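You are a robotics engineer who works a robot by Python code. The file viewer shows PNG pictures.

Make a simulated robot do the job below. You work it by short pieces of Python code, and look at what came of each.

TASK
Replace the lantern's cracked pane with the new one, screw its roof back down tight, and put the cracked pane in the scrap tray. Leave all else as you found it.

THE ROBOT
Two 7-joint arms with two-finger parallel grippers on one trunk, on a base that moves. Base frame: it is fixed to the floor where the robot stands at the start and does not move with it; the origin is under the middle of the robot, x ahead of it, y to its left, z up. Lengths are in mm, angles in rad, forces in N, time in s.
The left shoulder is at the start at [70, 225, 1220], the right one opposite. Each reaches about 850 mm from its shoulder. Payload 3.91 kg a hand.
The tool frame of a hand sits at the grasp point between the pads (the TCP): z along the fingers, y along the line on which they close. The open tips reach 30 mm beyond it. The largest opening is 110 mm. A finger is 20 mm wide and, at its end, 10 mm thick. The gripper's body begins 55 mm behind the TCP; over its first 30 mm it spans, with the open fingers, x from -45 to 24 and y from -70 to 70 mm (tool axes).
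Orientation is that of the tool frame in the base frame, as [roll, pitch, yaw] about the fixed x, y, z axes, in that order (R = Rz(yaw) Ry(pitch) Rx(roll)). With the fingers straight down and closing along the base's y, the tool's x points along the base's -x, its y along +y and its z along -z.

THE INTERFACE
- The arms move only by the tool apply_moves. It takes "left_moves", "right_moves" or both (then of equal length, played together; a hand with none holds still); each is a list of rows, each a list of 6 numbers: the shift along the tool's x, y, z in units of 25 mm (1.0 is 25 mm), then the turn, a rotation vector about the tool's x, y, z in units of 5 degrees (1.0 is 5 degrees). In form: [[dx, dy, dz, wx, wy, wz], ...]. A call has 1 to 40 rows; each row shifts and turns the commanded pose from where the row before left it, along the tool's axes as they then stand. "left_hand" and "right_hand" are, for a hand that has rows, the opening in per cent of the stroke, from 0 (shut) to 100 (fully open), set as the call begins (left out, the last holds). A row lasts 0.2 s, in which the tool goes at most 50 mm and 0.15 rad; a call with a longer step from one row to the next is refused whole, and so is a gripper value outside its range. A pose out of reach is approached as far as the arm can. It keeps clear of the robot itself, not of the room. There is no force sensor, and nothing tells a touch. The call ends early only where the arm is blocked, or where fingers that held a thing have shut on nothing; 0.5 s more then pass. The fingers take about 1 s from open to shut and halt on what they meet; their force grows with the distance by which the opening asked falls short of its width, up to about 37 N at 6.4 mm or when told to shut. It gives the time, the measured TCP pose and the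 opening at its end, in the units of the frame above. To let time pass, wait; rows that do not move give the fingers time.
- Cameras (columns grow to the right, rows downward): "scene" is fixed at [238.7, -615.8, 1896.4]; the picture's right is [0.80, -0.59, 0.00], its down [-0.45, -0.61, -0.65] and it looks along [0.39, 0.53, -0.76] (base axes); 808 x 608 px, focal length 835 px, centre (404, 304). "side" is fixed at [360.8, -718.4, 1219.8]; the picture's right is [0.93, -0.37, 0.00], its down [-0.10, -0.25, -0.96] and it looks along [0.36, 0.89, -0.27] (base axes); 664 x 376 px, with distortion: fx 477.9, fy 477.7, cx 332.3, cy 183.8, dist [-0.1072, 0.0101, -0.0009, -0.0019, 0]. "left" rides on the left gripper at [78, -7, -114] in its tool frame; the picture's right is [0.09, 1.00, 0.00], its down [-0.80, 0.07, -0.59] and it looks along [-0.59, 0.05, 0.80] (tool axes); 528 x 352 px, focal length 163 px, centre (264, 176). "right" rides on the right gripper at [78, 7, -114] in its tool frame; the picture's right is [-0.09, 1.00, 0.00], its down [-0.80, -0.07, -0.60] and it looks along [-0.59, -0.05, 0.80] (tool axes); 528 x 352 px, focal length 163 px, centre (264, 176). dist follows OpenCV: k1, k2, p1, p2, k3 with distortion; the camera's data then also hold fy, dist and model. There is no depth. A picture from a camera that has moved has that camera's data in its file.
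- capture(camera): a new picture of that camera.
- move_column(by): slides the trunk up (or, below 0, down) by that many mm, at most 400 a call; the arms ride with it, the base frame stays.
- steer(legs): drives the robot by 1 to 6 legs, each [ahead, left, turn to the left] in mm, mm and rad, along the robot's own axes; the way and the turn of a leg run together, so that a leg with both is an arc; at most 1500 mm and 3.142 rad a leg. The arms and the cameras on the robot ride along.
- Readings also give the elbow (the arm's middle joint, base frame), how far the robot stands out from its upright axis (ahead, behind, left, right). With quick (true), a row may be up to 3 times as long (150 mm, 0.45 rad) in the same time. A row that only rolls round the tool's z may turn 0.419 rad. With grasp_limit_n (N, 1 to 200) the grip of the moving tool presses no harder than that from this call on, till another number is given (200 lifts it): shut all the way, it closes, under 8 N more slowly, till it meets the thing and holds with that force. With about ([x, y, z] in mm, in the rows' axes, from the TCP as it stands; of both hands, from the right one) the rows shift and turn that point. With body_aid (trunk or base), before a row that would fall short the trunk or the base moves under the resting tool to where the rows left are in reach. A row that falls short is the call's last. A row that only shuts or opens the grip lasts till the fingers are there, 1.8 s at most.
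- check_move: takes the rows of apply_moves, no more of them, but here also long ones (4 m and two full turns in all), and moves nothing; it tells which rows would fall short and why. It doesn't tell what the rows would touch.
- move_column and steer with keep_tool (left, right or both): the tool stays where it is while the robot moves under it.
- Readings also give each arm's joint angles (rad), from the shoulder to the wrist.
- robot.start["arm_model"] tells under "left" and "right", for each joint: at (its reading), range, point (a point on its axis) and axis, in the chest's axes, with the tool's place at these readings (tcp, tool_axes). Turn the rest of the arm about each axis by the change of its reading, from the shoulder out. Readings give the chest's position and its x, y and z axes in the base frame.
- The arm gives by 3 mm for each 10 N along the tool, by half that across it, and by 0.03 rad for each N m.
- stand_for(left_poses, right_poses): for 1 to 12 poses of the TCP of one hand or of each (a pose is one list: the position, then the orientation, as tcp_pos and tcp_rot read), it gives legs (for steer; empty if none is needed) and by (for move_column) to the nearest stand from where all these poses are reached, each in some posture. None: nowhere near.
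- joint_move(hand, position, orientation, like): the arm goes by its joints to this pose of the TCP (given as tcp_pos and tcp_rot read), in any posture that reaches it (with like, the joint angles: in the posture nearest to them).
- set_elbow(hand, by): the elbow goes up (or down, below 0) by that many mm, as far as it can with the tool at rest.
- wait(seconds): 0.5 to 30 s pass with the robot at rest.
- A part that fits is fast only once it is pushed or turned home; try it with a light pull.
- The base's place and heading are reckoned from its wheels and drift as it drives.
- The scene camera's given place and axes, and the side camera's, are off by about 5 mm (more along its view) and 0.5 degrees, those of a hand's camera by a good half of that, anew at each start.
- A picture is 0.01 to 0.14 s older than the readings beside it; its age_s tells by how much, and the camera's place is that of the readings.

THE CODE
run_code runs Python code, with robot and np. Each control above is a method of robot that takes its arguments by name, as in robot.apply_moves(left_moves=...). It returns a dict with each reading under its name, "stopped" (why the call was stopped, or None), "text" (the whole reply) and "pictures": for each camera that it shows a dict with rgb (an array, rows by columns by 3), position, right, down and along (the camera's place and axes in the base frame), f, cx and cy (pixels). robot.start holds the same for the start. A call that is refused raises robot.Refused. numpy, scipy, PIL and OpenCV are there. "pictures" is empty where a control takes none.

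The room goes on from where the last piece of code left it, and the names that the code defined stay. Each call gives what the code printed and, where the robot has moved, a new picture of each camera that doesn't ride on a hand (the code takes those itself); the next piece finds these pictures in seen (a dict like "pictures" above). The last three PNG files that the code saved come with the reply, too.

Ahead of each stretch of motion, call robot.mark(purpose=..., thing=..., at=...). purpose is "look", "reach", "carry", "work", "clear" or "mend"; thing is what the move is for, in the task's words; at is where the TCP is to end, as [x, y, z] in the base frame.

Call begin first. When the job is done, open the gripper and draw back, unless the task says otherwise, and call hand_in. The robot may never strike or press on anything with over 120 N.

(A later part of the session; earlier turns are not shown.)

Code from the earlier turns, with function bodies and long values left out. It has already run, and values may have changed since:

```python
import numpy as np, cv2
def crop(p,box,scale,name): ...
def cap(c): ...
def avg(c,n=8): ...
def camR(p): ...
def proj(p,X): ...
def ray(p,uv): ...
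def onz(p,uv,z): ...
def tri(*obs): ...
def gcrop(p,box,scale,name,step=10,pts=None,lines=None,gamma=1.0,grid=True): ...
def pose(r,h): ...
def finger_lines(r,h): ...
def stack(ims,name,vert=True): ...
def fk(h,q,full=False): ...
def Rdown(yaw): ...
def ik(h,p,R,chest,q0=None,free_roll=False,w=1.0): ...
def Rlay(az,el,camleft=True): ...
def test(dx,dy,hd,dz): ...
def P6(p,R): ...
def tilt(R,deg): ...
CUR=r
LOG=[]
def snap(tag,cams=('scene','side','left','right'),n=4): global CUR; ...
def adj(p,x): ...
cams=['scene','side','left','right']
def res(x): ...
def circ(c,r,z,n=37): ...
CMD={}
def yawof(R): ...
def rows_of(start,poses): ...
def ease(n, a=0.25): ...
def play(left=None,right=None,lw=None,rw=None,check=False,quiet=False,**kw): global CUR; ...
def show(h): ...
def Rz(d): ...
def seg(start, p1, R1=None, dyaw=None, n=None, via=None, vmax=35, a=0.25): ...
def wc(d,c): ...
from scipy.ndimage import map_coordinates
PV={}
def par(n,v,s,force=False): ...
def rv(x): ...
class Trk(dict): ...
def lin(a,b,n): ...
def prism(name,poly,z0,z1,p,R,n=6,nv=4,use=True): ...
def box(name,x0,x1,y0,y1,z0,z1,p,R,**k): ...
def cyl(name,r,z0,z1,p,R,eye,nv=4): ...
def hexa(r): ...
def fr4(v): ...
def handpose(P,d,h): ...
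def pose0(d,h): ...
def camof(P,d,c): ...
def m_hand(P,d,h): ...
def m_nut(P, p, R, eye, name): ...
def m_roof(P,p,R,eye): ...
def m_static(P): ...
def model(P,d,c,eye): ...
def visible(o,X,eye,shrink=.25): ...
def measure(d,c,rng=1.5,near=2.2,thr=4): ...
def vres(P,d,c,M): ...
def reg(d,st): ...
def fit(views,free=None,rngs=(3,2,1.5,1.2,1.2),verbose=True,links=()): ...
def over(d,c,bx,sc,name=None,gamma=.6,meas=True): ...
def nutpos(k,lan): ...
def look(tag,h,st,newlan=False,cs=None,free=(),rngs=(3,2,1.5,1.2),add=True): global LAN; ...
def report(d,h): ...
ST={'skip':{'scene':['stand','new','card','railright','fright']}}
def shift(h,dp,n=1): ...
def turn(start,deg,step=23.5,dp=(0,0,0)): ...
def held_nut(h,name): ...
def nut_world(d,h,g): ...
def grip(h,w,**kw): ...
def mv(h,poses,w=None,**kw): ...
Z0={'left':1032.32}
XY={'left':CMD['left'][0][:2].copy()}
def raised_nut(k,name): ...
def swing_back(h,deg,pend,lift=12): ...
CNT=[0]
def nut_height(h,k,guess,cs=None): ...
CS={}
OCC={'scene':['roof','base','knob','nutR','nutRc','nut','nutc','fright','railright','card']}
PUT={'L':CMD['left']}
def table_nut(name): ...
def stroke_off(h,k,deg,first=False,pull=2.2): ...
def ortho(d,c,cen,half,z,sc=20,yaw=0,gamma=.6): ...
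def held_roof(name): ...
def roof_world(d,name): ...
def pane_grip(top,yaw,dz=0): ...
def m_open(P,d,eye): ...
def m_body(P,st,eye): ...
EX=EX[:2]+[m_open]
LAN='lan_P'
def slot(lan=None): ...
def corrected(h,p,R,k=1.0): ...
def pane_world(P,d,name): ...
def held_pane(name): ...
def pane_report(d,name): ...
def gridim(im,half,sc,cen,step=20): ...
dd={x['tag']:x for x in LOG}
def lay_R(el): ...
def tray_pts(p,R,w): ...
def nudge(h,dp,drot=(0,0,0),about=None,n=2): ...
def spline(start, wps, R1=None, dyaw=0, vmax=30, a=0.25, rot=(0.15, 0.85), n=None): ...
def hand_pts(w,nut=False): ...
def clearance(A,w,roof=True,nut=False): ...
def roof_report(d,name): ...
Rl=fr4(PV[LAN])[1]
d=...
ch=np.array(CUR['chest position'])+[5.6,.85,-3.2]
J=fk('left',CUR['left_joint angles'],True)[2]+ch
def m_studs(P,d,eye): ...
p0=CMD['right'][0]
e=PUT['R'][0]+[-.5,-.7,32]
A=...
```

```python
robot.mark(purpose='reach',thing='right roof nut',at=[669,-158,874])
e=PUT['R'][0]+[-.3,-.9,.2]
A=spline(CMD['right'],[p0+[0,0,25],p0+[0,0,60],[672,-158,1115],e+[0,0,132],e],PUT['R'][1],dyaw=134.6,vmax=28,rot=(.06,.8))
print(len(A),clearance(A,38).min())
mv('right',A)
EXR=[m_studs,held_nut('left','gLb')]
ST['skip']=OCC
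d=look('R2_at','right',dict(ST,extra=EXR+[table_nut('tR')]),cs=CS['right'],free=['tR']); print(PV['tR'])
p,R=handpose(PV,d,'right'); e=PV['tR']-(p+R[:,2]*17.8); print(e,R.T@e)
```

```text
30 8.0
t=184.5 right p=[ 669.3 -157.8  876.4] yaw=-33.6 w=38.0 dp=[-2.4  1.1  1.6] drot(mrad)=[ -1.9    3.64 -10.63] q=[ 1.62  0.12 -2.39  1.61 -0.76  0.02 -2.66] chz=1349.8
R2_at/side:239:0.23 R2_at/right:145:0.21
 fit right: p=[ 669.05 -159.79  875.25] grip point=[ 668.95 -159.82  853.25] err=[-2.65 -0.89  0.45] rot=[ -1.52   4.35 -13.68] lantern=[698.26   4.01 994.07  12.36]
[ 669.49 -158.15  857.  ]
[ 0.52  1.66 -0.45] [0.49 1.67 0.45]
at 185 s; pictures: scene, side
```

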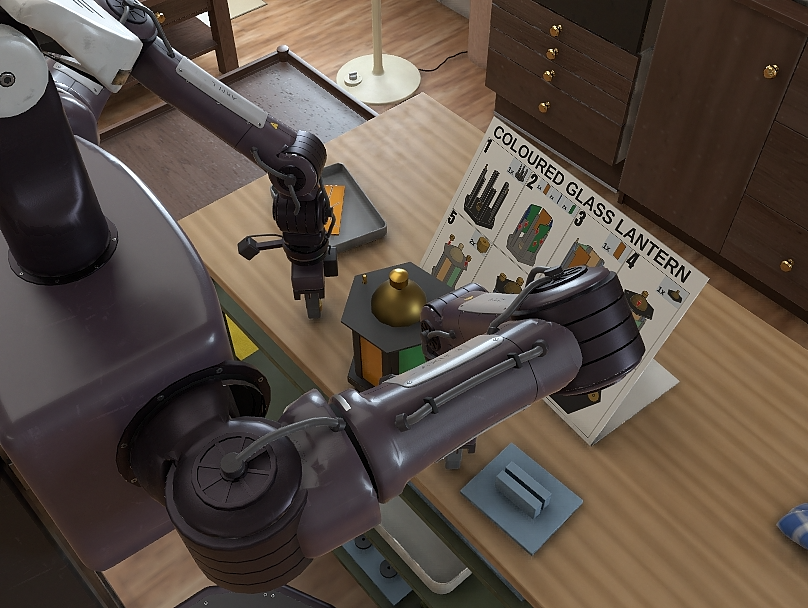

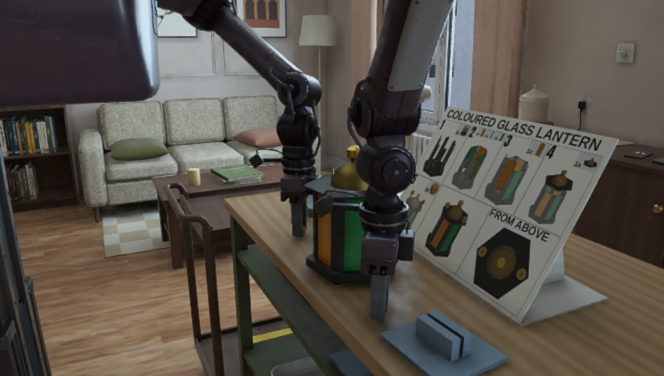

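```python
mv('right',[(CMD['right'][0]+e*.9,rv([1,-3,0])@CMD['right'][1])]*3,w=0); assert 23<CUR['right_width']<26.5
robot.mark(purpose='carry',thing='right roof nut',at=[712,-61,1035])
p0=CMD['right'][0]; e=np.array([714.4,-60.9,1048])
A=spline(CMD['right'],[p0+[0,0,110],[672,-158,1075],e+[0,0,27],e],vmax=28)
print(len(A),clearance(A,24,nut=True))
mv('right',A)
par('gRb',[0,0,17.9],[1.5,1,.3])
def nut_look(tag,h,k,g,ex,newlan=True,freeg=True):
    d=look(tag,h,dict(ST,extra=ex+[held_nut(h,g)]),cs=CS.get(h),free=[g] if freeg else [],newlan=newlan,add=False)
    p,R=handpose(PV,d,h); t=nut_world(d,h,g)-nutpos(k,LAN); b=t+R[:,2]*19.2+[0,0,19.2]
    print(' nut in hand',PV[g],'top rel. seat',t,'bottom',b,'tilt',R[:2,2]*1e3); d['nut']=b; return d
d=nut_look('R2_over','right','R','gRb',EXR)
stack([over(d,'right',(220,100,310,190),9,None),over(d,'side',(345,155,415,205),12,None,meas=False)],'b.png')
```

```text
t=185.2 right p=[ 668.4 -156.   875.5] yaw=-33.6 w=24.2 dp=[-3.76  1.4   1.11] drot(mrad)=[ -4.56   7.75 -10.63] q=[ 1.62  0.11 -2.39  1.6  -0.76  0.03 -2.65] chz=1349.7
15 [26. 26. 26. 27. 27. 44. 57. 58. 51. 42. 32. 25. 15.  6.  2.]
t=188.5 right p=[ 711.4  -60.6 1050.3] yaw=-33.7 w=24.2 dp=[-3.   0.3  2.3] drot(mrad)=[  2.     4.64 -12.63] q=[ 1.93 -0.03 -2.14  1.54 -1.    0.38 -2.56] chz=1350.4
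R2_over/side:272:0.17 R2_over/right:227:0.19
 fit right: p=[ 712.31  -61.51 1049.4 ] grip point=[ 712.26  -61.45 1027.4 ] err=[-2.09 -0.61  1.4 ] rot=[  1.96   4.9  -12.18] lantern=[698.27   3.88 994.07  12.41]
 nut in hand [-0.53  0.16 17.71] top rel. seat [ 0.29 -0.75 18.37] bottom [ 0.25 -0.7  18.37] tilt [-1.88  2.95]
at 188 s; pictures: scene, side, b.png
```

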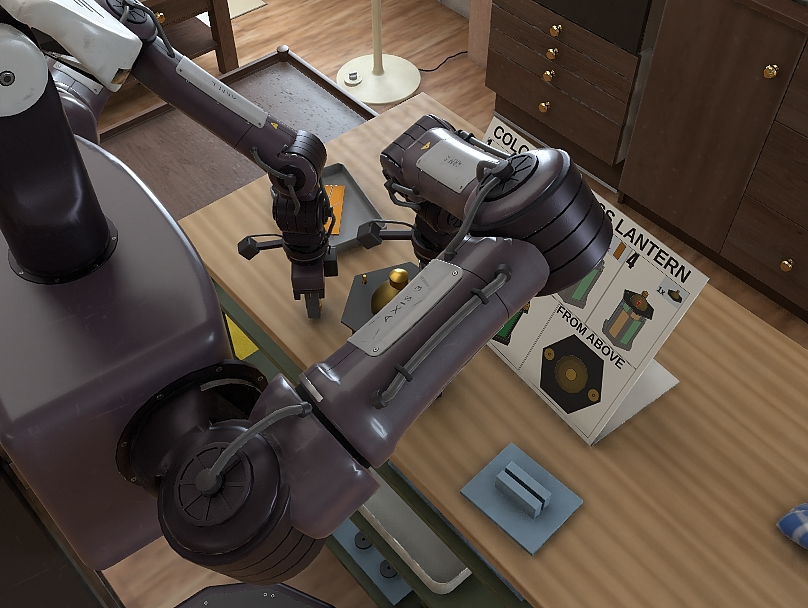

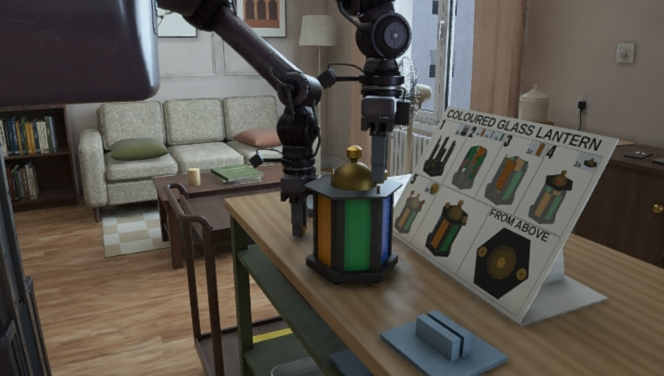

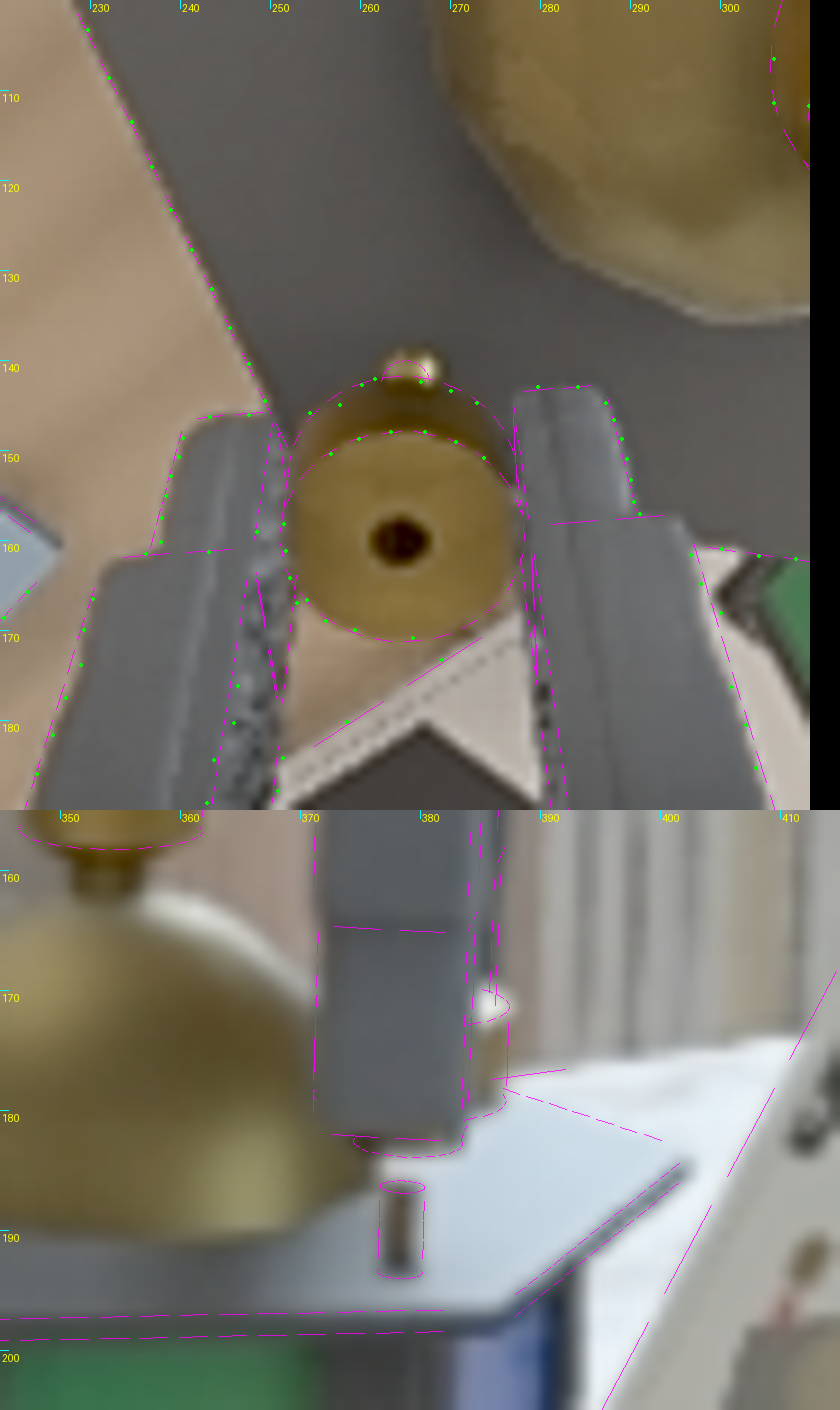

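```python
REF={'R':np.array([-.15,-.18]),'L':np.array([0.,0.])}
b=d['nut']; mv('right',nudge('right',[*(REF['R']-b[:2])*.9,13.3-b[2]],n=2))
d=nut_look('R2_tip','right','R','gRb',EXR,newlan=False); b=d['nut']
if np.linalg.norm(REF['R']-b[:2])<.8:
    mv('right',nudge('right',[*(REF['R']-b[:2])*.8,9.5-b[2]],n=3))
    d=nut_look('R2_on','right','R','gRb',EXR,newlan=False); b=d['nut']
```

```text
t=189.1 right p=[ 711.4  -60.9 1045.3] yaw=-33.7 w=24.2 dp=[-2.64 -0.47  2.37] drot(mrad)=[  2.     4.64 -12.63] q=[ 1.92 -0.03 -2.14  1.53 -1.    0.37 -2.56] chz=1350.5
R2_tip/side:274:0.17 R2_tip/right:221:0.19
 fit right: p=[ 712.29  -60.63 1044.12] grip point=[ 712.26  -60.56 1022.12] err=[-1.74 -0.2   1.2 ] rot=[  2.26   4.47 -11.66] lantern=[698.27   3.88 994.07  12.41]
 nut in hand [-0.63  0.2  17.85] top rel. seat [ 0.39  0.11 12.95] bottom [ 0.36  0.17 12.95] tilt [-1.44  3.25]
t=189.9 right p=[ 712.6  -61.2 1042.5] yaw=-33.7 w=24.2 dp=[-1.03 -0.48  3.02] drot(mrad)=[  3.1    6.31 -12.63] q=[ 1.92 -0.03 -2.15  1.53 -0.99  0.37 -2.56] chz=1350.5
R2_on/side:272:0.17 R2_on/right:230:0.19
 fit right: p=[ 712.28  -61.17 1040.74] grip point=[ 712.22  -61.06 1018.74] err=[-1.35 -0.46  1.27] rot=[  3.97   6.   -11.18] lantern=[698.27   3.88 994.07  12.41]
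 nut in hand [-0.72  0.21 17.99] top rel. seat [ 0.43 -0.44  9.43] bottom [ 0.37 -0.34  9.43] tilt [-2.97  4.97]
at 190 s; pictures: scene, side
```

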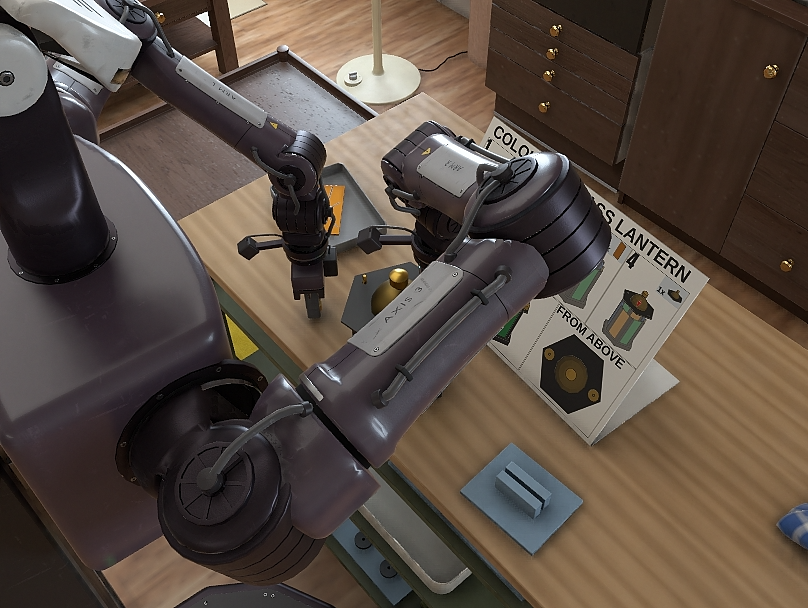

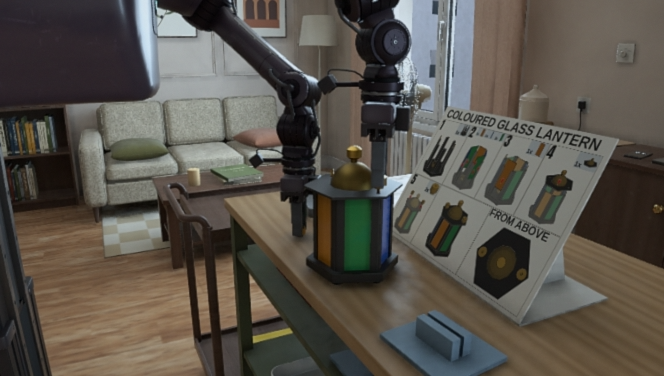

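```python
mv('right',nudge('right',[-.2,.1,3.0-b[2]],n=3))
d=nut_look('R2_thr','right','R','gRb',EXR,newlan=True); b=d['nut']
```

```text
t=190.6 right p=[ 711.7  -60.2 1035.8] yaw=-33.7 w=24.2 dp=[-1.73  0.42  2.75] drot(mrad)=[  4.77   5.21 -12.63] q=[ 1.91 -0.04 -2.15  1.53 -0.98  0.36 -2.56] chz=1350.5
R2_thr/side:265:0.17 R2_thr/right:217:0.19
 fit right: p=[ 711.96  -60.81 1035.54] grip point=[ 711.92  -60.69 1013.54] err=[-1.47 -0.19  2.49] rot=[  4.43   4.89 -11.84] lantern=[698.4    3.67 994.07  12.19]
 nut in hand [-0.5   0.19 17.75] top rel. seat [0.05 0.3  4.47] bottom [0.02 0.41 4.47] tilt [-1.85  5.43]
at 191 s; pictures: scene, side
```

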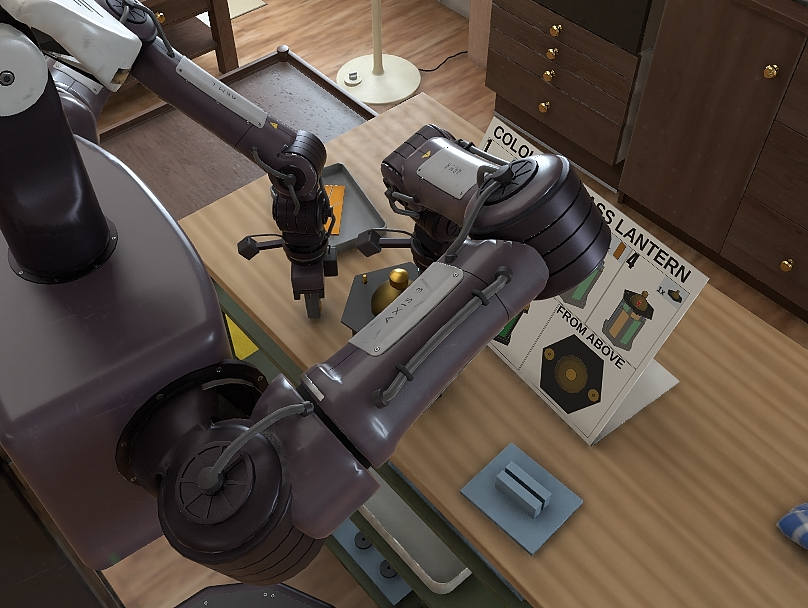

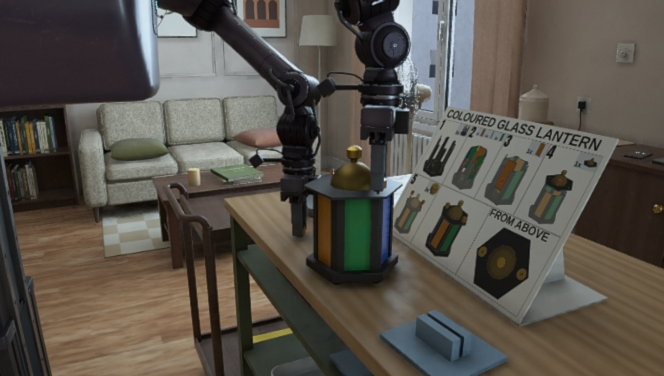

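```python
robot.mark(purpose='work',thing='screw right roof nut down',at=[712,-61,1031])
mv('right',turn(CMD['right'],-265,step=18,dp=[.6,0,-.6])); ON={'R':265}
d=nut_look('R2_s1','right','R','gRb',EXR,newlan=True); b=d['nut']
stack([over(d,'right',(220,100,310,190),9,None),gcrop(d['side'],(345,155,415,205),12,None,gamma=.6)],'b.png')
```

```text
t=194.0 right p=[ 712.6  -61.4 1036.3] yaw=61.5 w=24.2 dp=[-1.43 -0.78  3.85] drot(mrad)=[-5.33  1.26 -9.51] q=[ 1.73  0.04 -1.93  1.47 -1.23  0.19  1.93] chz=1349.1
R2_s1/side:366:0.23 R2_s1/right:146:0.19
 fit right: p=[ 711.8   -61.83 1034.33] grip point=[ 711.83  -61.9  1012.33] err=[-2.23 -1.21  1.88] rot=[-4.31  1.39 -8.61] lantern=[698.41   3.46 994.02  12.13]
 nut in hand [-0.69  0.05 17.98] top rel. seat [-0.23  0.1   3.07] bottom [-0.2   0.03  3.07] tilt [ 1.6  -3.33]
at 194 s; pictures: scene, side, b.png
```

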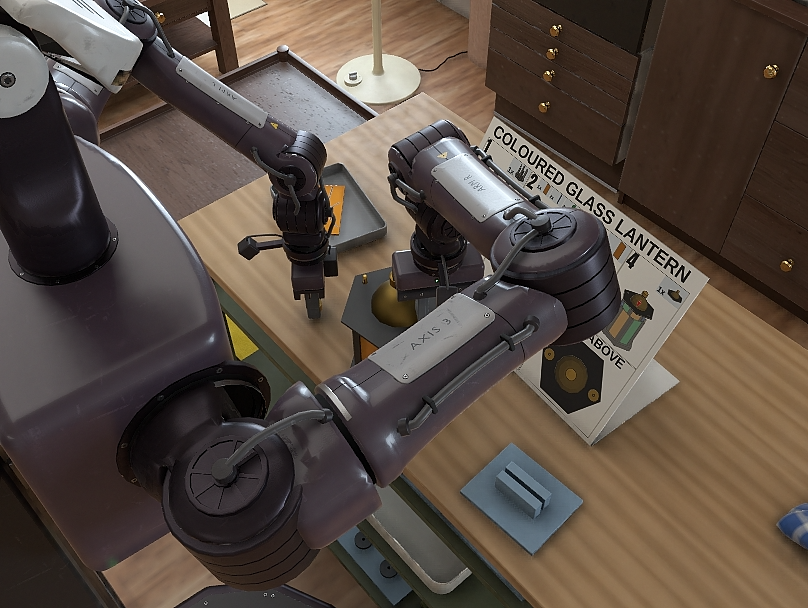

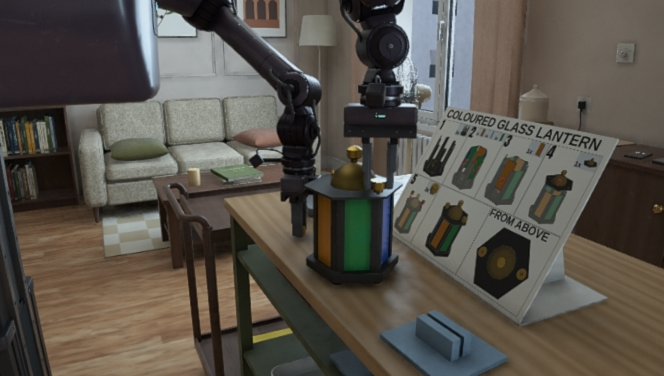

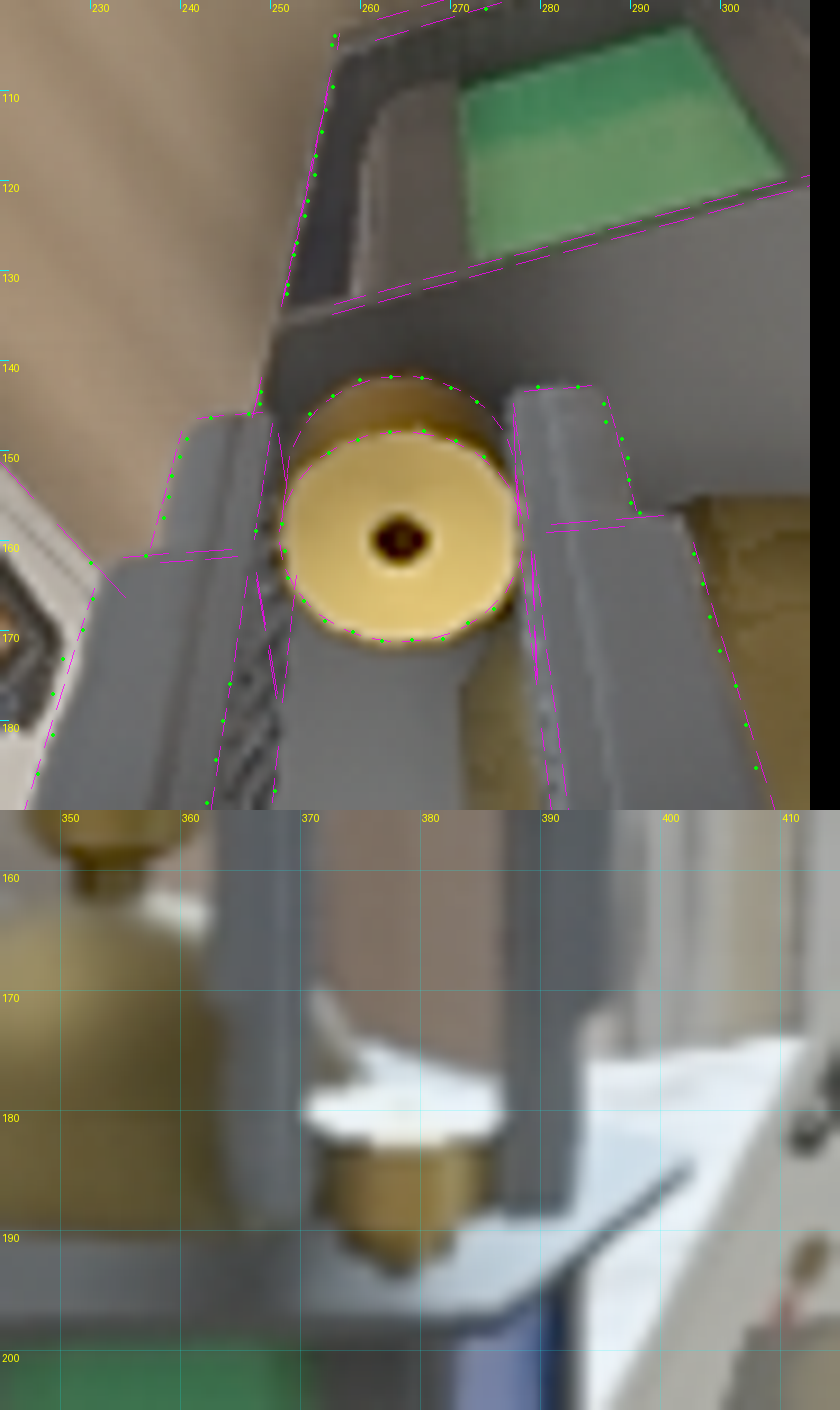

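```python
def height(h,k,guess,ex=()):
    CNT[0]+=1; nm=f'nz{CNT[0]}'; par(nm,guess,3)
    d=look(f'{k}_h{CNT[0]}',h,dict(ST,extra=list(ex)+[raised_nut(k,nm)]),free=[nm],cs=CS.get(h),newlan=True,add=False)
    print(' turned on',ON[k],'nut height',PV[nm],'w',CUR[h+'_width']); return d,PV[nm][0]
def stroke_on(h,k,z,deg=265,back=265,step=23.5,**kw):
    grip(h,33,quiet=True); assert CUR[h+'_width']>30
    swing_back(h,back,[*XY[h],Z0[h]+z],lift=max(4,12-z)); assert not CUR['stopped']
    grip(h,0,quiet=True,**kw)
    if CUR[h+'_width']>27: grip(h,0,quiet=True)
    assert 23<CUR[h+'_width']<27,CUR['text']
    mv(h,turn(CMD[h],-deg,step=step,dp=[0,0,-deg/360-.2]),quiet=True); ON[k]+=deg; assert not CUR['stopped']
    return height(h,k,z-deg/360)
print(XY,Z0,CMD['right'][0])
XY['right']=np.array([714.2,-60.75]); z=3.2
for i in range(3):
    d,z2=stroke_on('right','R',z)
    ok=abs(z-z2-.74)<.45; z=z2
    if not ok: break
```

```text
{'left': array([686.42,  68.42]), 'right': array([714.3 , -60.86])} {'left': 1032.32, 'right': np.float64(1031.113227168746)} [ 714.03  -60.62 1032.45]
R_h12/side:347:0.23 R_h12/right:144:0.19
 fit right: p=[ 711.82  -61.48 1035.23] grip point=[ 711.86  -61.59 1013.23] err=[-2.38 -0.73  1.85] rot=[ -6.08   0.91 -10.51] lantern=[698.22   3.32 994.02  12.01]
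 turned on 530 nut height [2.28] w 24.8
R_h13/side:357:0.23 R_h13/right:149:0.19
 fit right: p=[ 712.02  -61.32 1033.65] grip point=[ 712.06  -61.36 1011.65] err=[-2.18 -0.57  1.19] rot=[-2.93  1.45 -6.82] lantern=[698.27   3.39 993.98  12.03]
 turned on 795 nut height [1.68] w 24.6
R_h14/side:354:0.23 R_h14/right:145:0.19
 fit right: p=[ 711.64  -62.08 1032.97] grip point=[ 711.66  -62.15 1010.97] err=[-2.56 -1.33  1.11] rot=[-4.16  2.27 -9.76] lantern=[698.22   3.28 993.97  12.09]
 turned on 1060 nut height [0.96] w 23.9
at 217 s; pictures: scene, side
```

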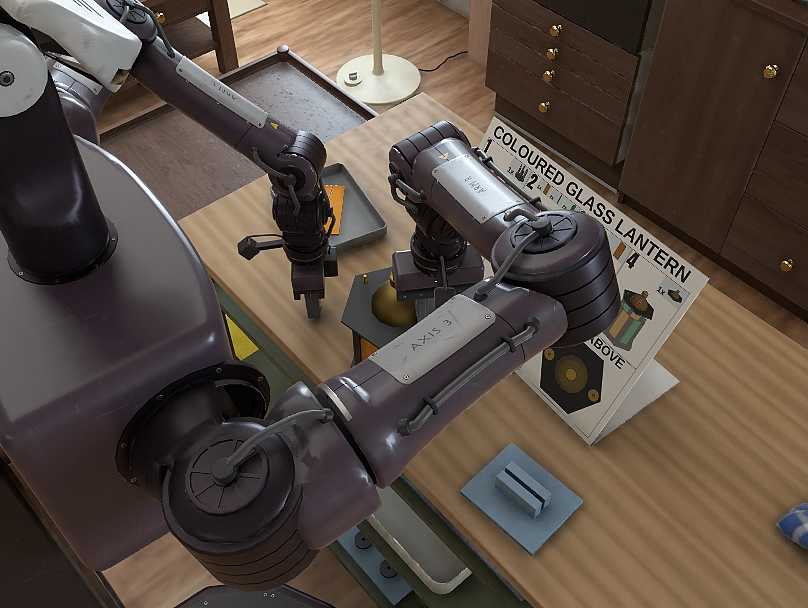

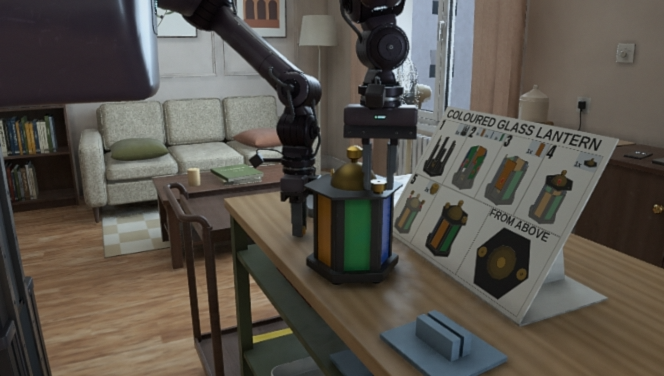

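```python
d,z=stroke_on('right','R',z)
dd={x['tag']:x for x in LOG}
def ref_height(tag,h,k):
    d0=dd[tag]; nm='ref'+tag; par(nm,0,3,force=True); old=d0['st']; par('lanref'+tag,PV[old['lan']],[3,3,.1,3],force=True)
    d0['st']=dict(old,**{'nut'+k:0},extra=[raised_nut(k,nm)],lan='lanref'+tag)
    fit([(d0,c) for c in CS.get(h) or ('scene','side',h)],free=[nm,f'h_{tag}_{h}','lanref'+tag],verbose=False); d0['st']=old; print(tag,PV[nm],PV['lanref'+tag])
ref_height('R_gr','right','R'); ref_height('R_at','right','R'); ref_height('L_at','left','L'); ref_height('L_t1','left','L')
def body_shift(a,b,bx=(306,205,398,282),c='side'):
    A_,B_=[cv2.cvtColor(x[c]['rgb'],cv2.COLOR_RGB2GRAY).astype(np.float32)[bx[1]:bx[3],bx[0]:bx[2]] for x in(a,b)]
    W=np.eye(2,3,dtype=np.float32); return cv2.findTransformECC(A_,B_,W,cv2.MOTION_TRANSLATION,(3,100,1e-6),None,1)[1][:,2]
print(body_shift(dd['K_seat'],d,(325,205,385,275)),body_shift(dd['stand'],d,(325,205,385,275)))
```

```text
R_h15/side:350:0.23 R_h15/right:152:0.19
 fit right: p=[ 711.71  -61.96 1032.1 ] grip point=[ 711.71  -62.06 1010.1 ] err=[-2.49 -1.21  0.96] rot=[-5.19  2.66 -9.39] lantern=[698.45   3.39 993.94  11.98]
 turned on 1325 nut height [0.35] w 25.1
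R_gr [-0.1] [698.35   3.77 994.08  12.27]
R_at [-0.07] [698.39   3.81 994.1   12.39]
L_at [-0.13] [698.13   3.74 994.14  12.54]
L_t1 [-0.25] [698.19   3.74 994.13  12.5 ]
[-0.08  0.13] [-0.15  0.14]
at 224 s; pictures: scene, side
```

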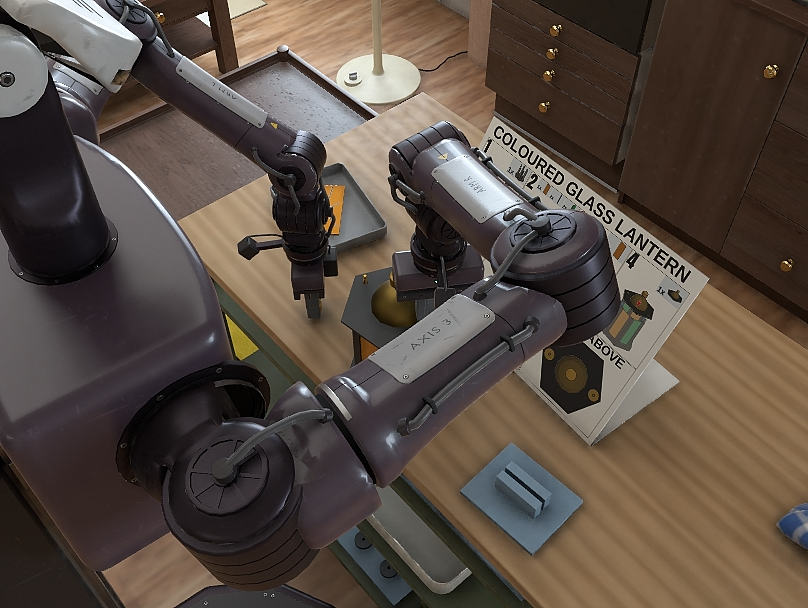

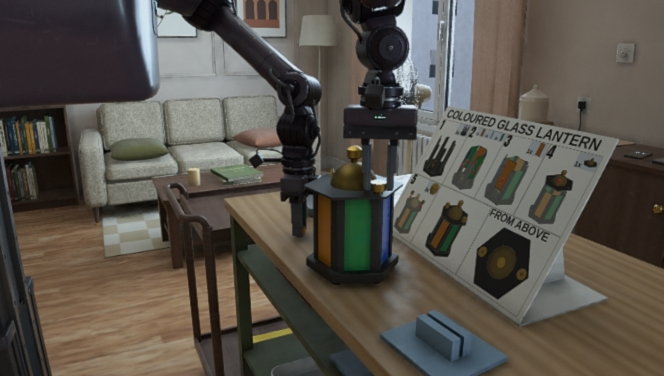

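```python
def phase(d,h,k,z):
    q=camof(PV,d,h); p,R=handpose(PV,d,h); c=nutpos(k,d['st']['lan'])+[0,0,z]
    a=np.radians(np.r_[np.arange(-58,59,2),np.arange(122,239,2)]); r=np.arange(11,15,.05)
    X=c+(np.cos(a)[:,None,None]*R[:,0]+np.sin(a)[:,None,None]*R[:,1])*r[None,:,None]
    uv=proj(q,X.reshape(-1,3))-.5; im=q['rgb'].astype(float)
    pr=np.stack([map_coordinates(im[...,j],[uv[:,1],uv[:,0]],order=3) for j in range(3)],-1).reshape(len(a),len(r),3)
    g=np.linalg.norm(pr[:,20:]-pr[:,:-20],axis=2); w=g.max(1); gg=(g/w[:,None])**8; re=(gg*r[10:-10]).sum(1)/gg.sum(1); w=np.minimum(w,60)/60
    out=[]
    for n in(10,12):
        s=(a>1.5)*1.; u=a-s*np.pi; Mx=np.stack([np.cos(n*a),np.sin(n*a)]+[t*u**j for t in(s,1-s) for j in range(4)],1)
        co=np.linalg.lstsq(Mx*w[:,None],re*w,rcond=None)[0]; out.append((n,round(float(np.hypot(*co[:2])),3),round(float(np.degrees(np.arctan2(co[1],co[0]))/n),1)))
    print(' polygon in the hand (sides, amplitude, phase)',out,'yaw',round(yawof(R)%360,1))
phase(d,'right','R',z)
d,z=stroke_on('right','R',.25,deg=88,back=176,step=15,grasp_limit_n=10); phase(d,'right','R',z); show('right')
```

```text
polygon in the hand (sides, amplitude, phase) [(10, 0.092, -11.0), (12, 0.177, -8.7)] yaw 61.5
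R_h16/side:246:0.17 R_h16/right:172:0.19
 fit right: p=[ 712.39  -60.93 1031.17] grip point=[ 712.44  -60.95 1009.17] err=[-1.81 -0.18  0.25] rot=[-2.1   0.53 -2.21] lantern=[698.45   3.82 993.87  12.16]
 turned on 1413 nut height [0.16] w 25.3
 polygon in the hand (sides, amplitude, phase) [(10, 0.103, 15.6), (12, 0.169, -14.0)] yaw 149.9
t=230.3 right p=[ 710.8  -60.8 1031.3] yaw=149.7 w=25.3 dp=[-3.4  -0.05  0.38] drot(mrad)=[ 1.11 -0.53 -4.4 ] q=[ 1.77  0.02 -2.    1.49 -1.16  0.22  0.42] chz=1350.6
at 230 s; pictures: scene, side
```

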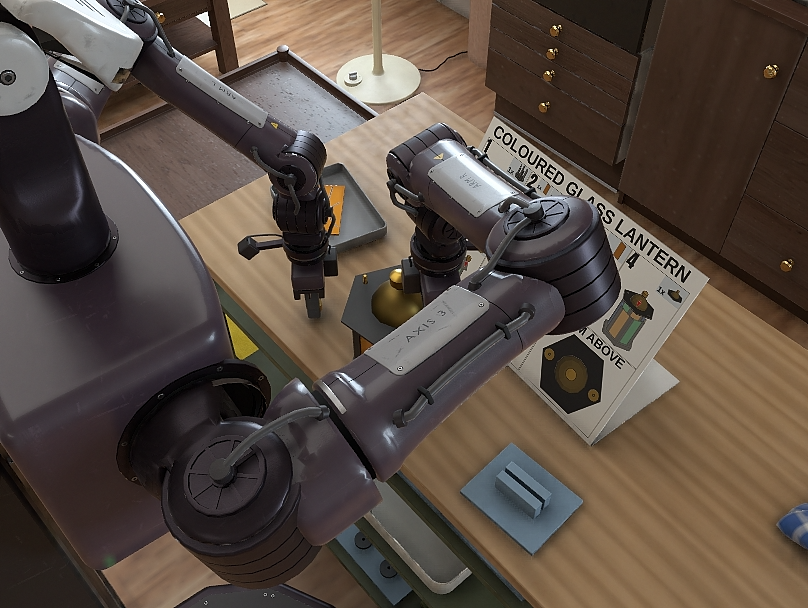

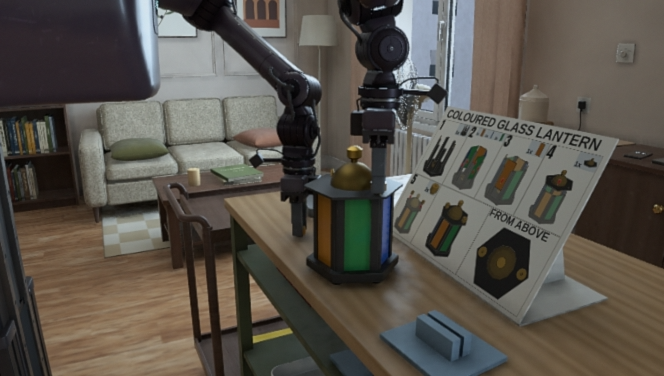

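```python
def more(h,k,deg,step=10,**kw):
    mv(h,turn(CMD[h],-deg,step=step),**kw); ON[k]+=deg
    d,z=height(h,k,0); phase(d,h,k,z); return d,z
d,z=more('right','R',22)
```

```text
t=231.2 right p=[ 710.9  -60.6 1031.3] yaw=127.6 w=25.2 dp=[-3.3   0.15  0.38] drot(mrad)=[-0.63  2.54 -7.43] q=[ 1.73  0.03 -1.95  1.47 -1.22  0.19  0.78] chz=1350.6
R_h17/side:300:0.17 R_h17/right:148:0.19
 fit right: p=[ 712.14  -60.53 1030.86] grip point=[ 712.18  -60.57 1008.86] err=[-2.06  0.22 -0.06] rot=[-2.87  1.46 -4.83] lantern=[698.45   3.83 993.85  12.18]
 turned on 1435 nut height [0.55] w 25.2
 polygon in the hand (sides, amplitude, phase) [(10, 0.109, 14.8), (12, 0.166, 14.3)] yaw 127.7
at 231 s; pictures: scene, side
```

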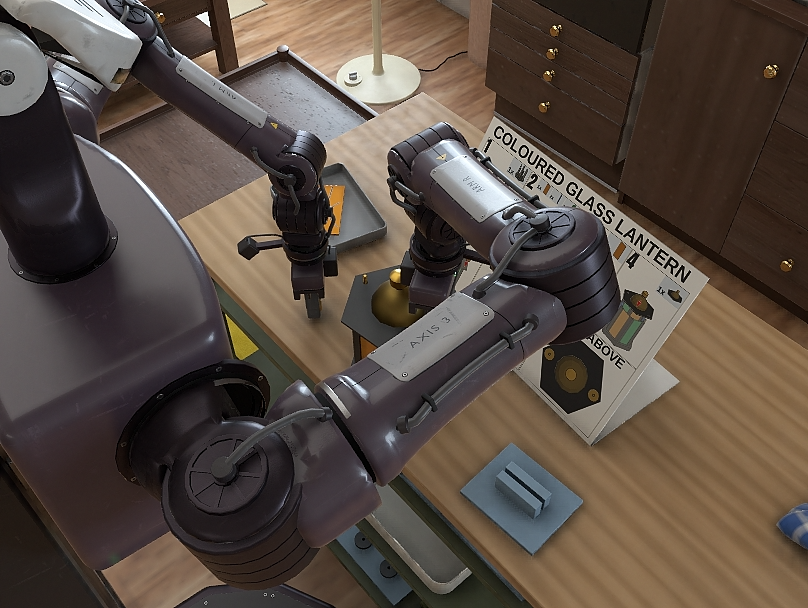

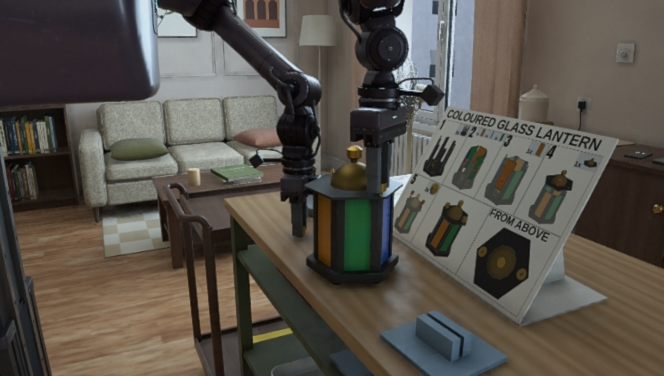

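```python
d,z=more('right','R',22)
```

```text
t=232.5 right p=[ 711.1  -60.7 1030.9] yaw=105.9 w=24.6 dp=[-3.1   0.05 -0.02] drot(mrad)=[-5.01  2.47 -2.46] q=[ 1.72  0.03 -1.94  1.46 -1.23  0.18  1.15] chz=1350.8
R_h18/side:327:0.17 R_h18/right:111:0.19
 fit right: p=[ 712.3   -61.11 1030.63] grip point=[ 712.29  -61.2  1008.63] err=[-1.9  -0.36 -0.29] rot=[-4.83  3.66 -1.52] lantern=[698.65   3.64 993.85  11.86]
 turned on 1457 nut height [0.29] w 24.6
 polygon in the hand (sides, amplitude, phase) [(10, 0.063, 5.5), (12, 0.113, 6.8)] yaw 105.9
at 233 s; pictures: scene, side
```

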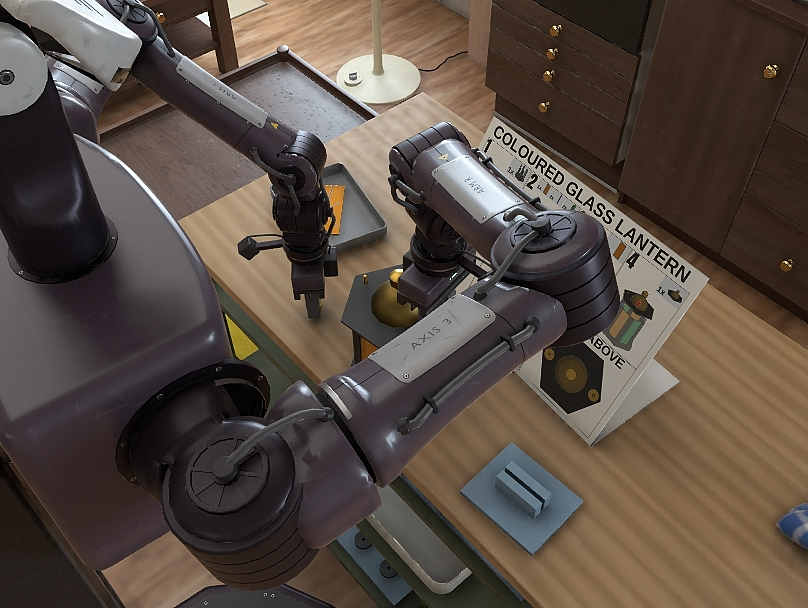

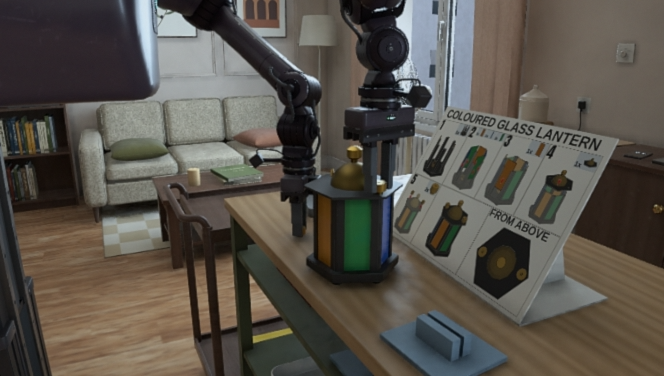

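```python
for t in('R_hover','R_at','R_gr'): phase(dd[t],'right','R',0)
dprev=d
mv('right',[CMD['right']]*2,w=0,grasp_limit_n=200)
d,z=more('right','R',8,step=3)
print(body_shift(dprev,d,(325,205,385,275)))
```

```text
polygon in the hand (sides, amplitude, phase) [(10, 0.096, -14.4), (12, 0.144, -11.4)] yaw 61.7
 polygon in the hand (sides, amplitude, phase) [(10, 0.102, -12.6), (12, 0.171, -10.5)] yaw 61.7
 polygon in the hand (sides, amplitude, phase) [(10, 0.111, -11.1), (12, 0.158, -10.2)] yaw 61.7
t=233.3 right p=[ 711.1  -60.7 1030.9] yaw=105.9 w=24.2 dp=[-3.1   0.05 -0.02] drot(mrad)=[-1.93 -1.   -1.46] q=[ 1.72  0.03 -1.94  1.46 -1.23  0.18  1.15] chz=1350.8
t=234.2 right p=[ 711.1  -60.7 1030.9] yaw=98.4 w=23.7 dp=[-3.1   0.05 -0.02] drot(mrad)=[-2.62  0.14  7.17] q=[ 1.7   0.04 -1.91  1.46 -1.25  0.16  1.27] chz=1349.9
R_h19/side:332:0.17 R_h19/right:104:0.19
 fit right: p=[ 712.31  -61.02 1030.7 ] grip point=[ 712.37  -61.06 1008.7 ] err=[-1.89 -0.27 -0.22] rot=[-3.12  0.47  7.34] lantern=[698.49   3.85 993.85  12.16]
 turned on 1465 nut height [0.07] w 23.7
 polygon in the hand (sides, amplitude, phase) [(10, 0.071, 3.7), (12, 0.091, 6.6)] yaw 98.4
[-0.    0.01]
at 234 s; pictures: scene, side
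```

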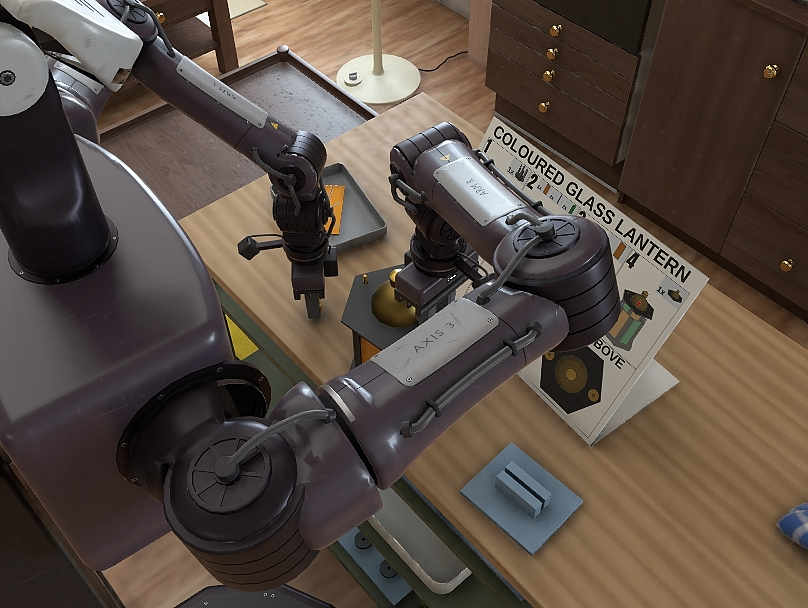

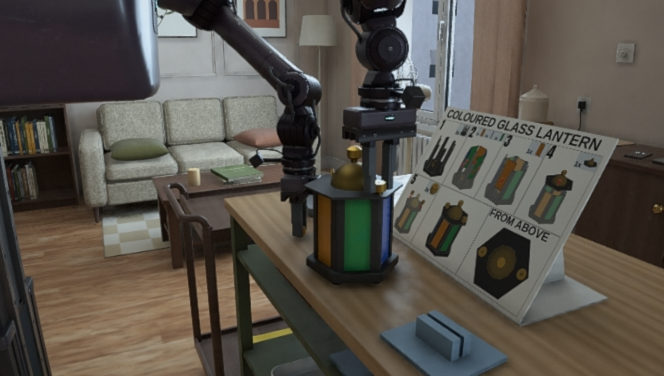

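```python
dprev2=d
d,z=more('right','R',9,step=3)
print(body_shift(dprev,d,(325,205,385,275)))
stack([ortho(x,'right',nutpos('R',x['st']['lan']),17,1013.2,sc=10,yaw=12.3) for x in(dd['R_gr'],dprev,dprev2,d)],'a.png',vert=False)
```

```text
t=235.0 right p=[ 711.1  -60.6 1030.9] yaw=89.5 w=23.7 dp=[-3.1   0.15 -0.02] drot(mrad)=[-5.05  0.46  8.25] q=[ 1.73  0.03 -1.95  1.46 -1.22  0.19  1.45] chz=1349.7
R_h20/side:332:0.17 R_h20/right:119:0.19
 fit right: p=[ 712.34  -61.12 1030.68] grip point=[ 712.38  -61.22 1008.68] err=[-1.86 -0.37 -0.24] rot=[-5.35  1.21 10.66] lantern=[698.62   3.56 993.87  12.09]
 turned on 1474 nut height [0.09] w 23.7
 polygon in the hand (sides, amplitude, phase) [(10, 0.078, 5.0), (12, 0.124, 6.4)] yaw 89.6
[-0.01  0.03]
at 235 s; pictures: scene, side, a.png
```

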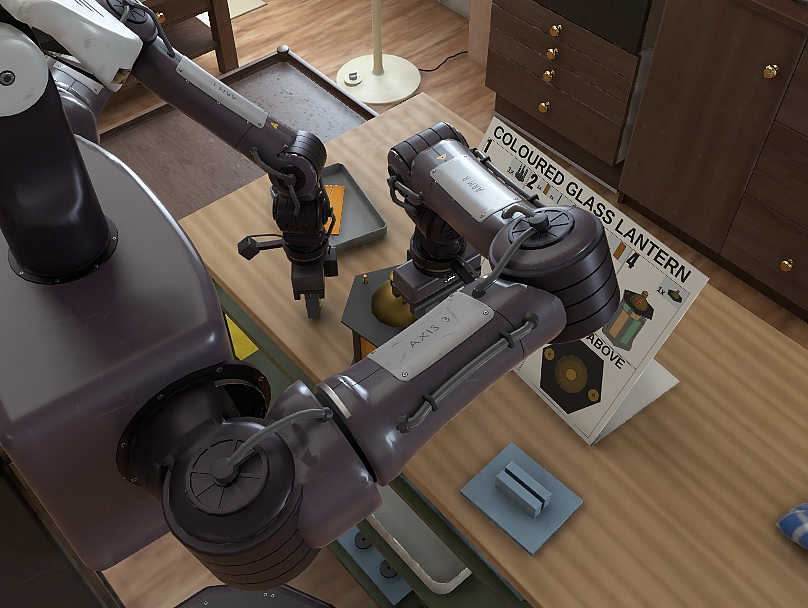

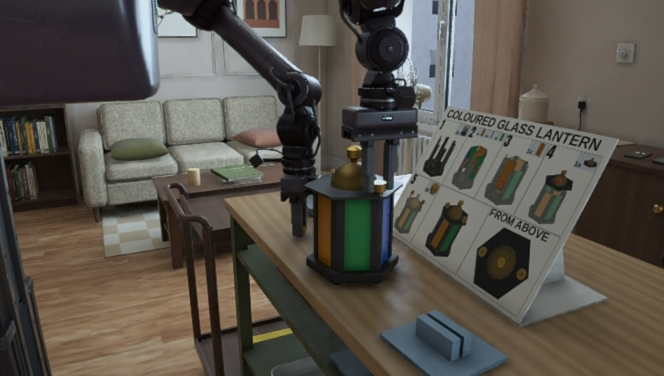

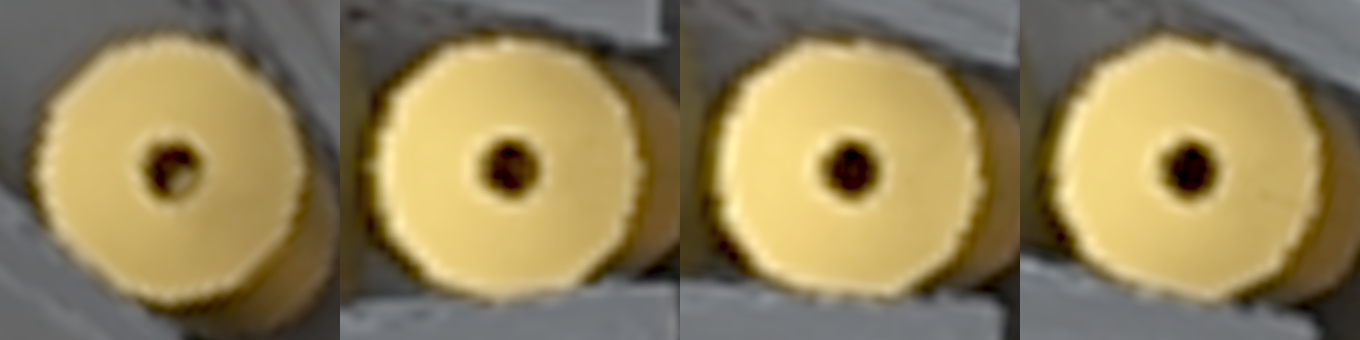

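```python
for i in range(3):
    w0=CUR['right_width']
    d,z=more('right','R',9,step=3)
    s=body_shift(dprev,d,(325,205,385,275)); print(s)
    if abs(s[0])>.15 or abs(CUR['right_width']-w0)>.25 or CUR['stopped']: break
```

```text
t=235.9 right p=[ 711.1  -60.5 1030.9] yaw=80.5 w=23.9 dp=[-3.1   0.25 -0.02] drot(mrad)=[-7.53  0.47  8.33] q=[ 1.71  0.03 -1.92  1.45 -1.24  0.17  1.59] chz=1349.7
R_h21/side:337:0.17 R_h21/right:129:0.19
 fit right: p=[ 712.17  -61.29 1030.71] grip point=[ 712.21  -61.45 1008.71] err=[-2.03 -0.54 -0.21] rot=[-8.26  1.57  9.24] lantern=[698.45   3.33 993.9   11.99]
 turned on 1483 nut height [-0.03] w 23.9
 polygon in the hand (sides, amplitude, phase) [(10, 0.087, 5.4), (12, 0.16, 5.2)] yaw 80.5
[-0.01  0.05]
t=236.9 right p=[ 711.7  -61.3 1032.1] yaw=71.7 w=24.1 dp=[-2.5  -0.55  1.18] drot(mrad)=[-4.38 -0.72 12.41] q=[ 1.74  0.02 -1.96  1.47 -1.21  0.2   1.76] chz=1348.9
R_h22/side:285:0.17 R_h22/right:151:0.19
 fit right: p=[ 712.16  -61.04 1030.6 ] grip point=[ 712.25  -61.11 1008.6 ] err=[-2.04 -0.29 -0.31] rot=[-4.42 -0.91 12.56] lantern=[698.43   3.42 993.91  11.9 ]
 turned on 1492 nut height [-0.1] w 24.1
 polygon in the hand (sides, amplitude, phase) [(10, 0.113, 4.4), (12, 0.219, 3.7)] yaw 71.7
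[-0.02  0.02]
t=237.9 right p=[ 712.4  -59.3 1031.5] yaw=62.5 w=24.6 dp=[-1.8   1.45  0.58] drot(mrad)=[-0.08 -3.82  9.48] q=[ 1.72  0.04 -1.93  1.46 -1.23  0.17  1.91] chz=1350.3
R_h23/side:353:0.23 R_h23/right:153:0.11
 fit right: p=[ 712.67  -59.91 1030.65] grip point=[ 712.83  -59.89 1008.65] err=[-1.53  0.84 -0.27] rot=[-0.01 -4.2   8.17] lantern=[698.56   3.52 993.9   11.97]
 turned on 1501 nut height [-0.15] w 24.6
 polygon in the hand (sides, amplitude, phase) [(10, 0.086, -4.5), (12, 0.175, -2.3)] yaw 62.5
[-0.07  0.23]
at 238 s; pictures: scene, side
```

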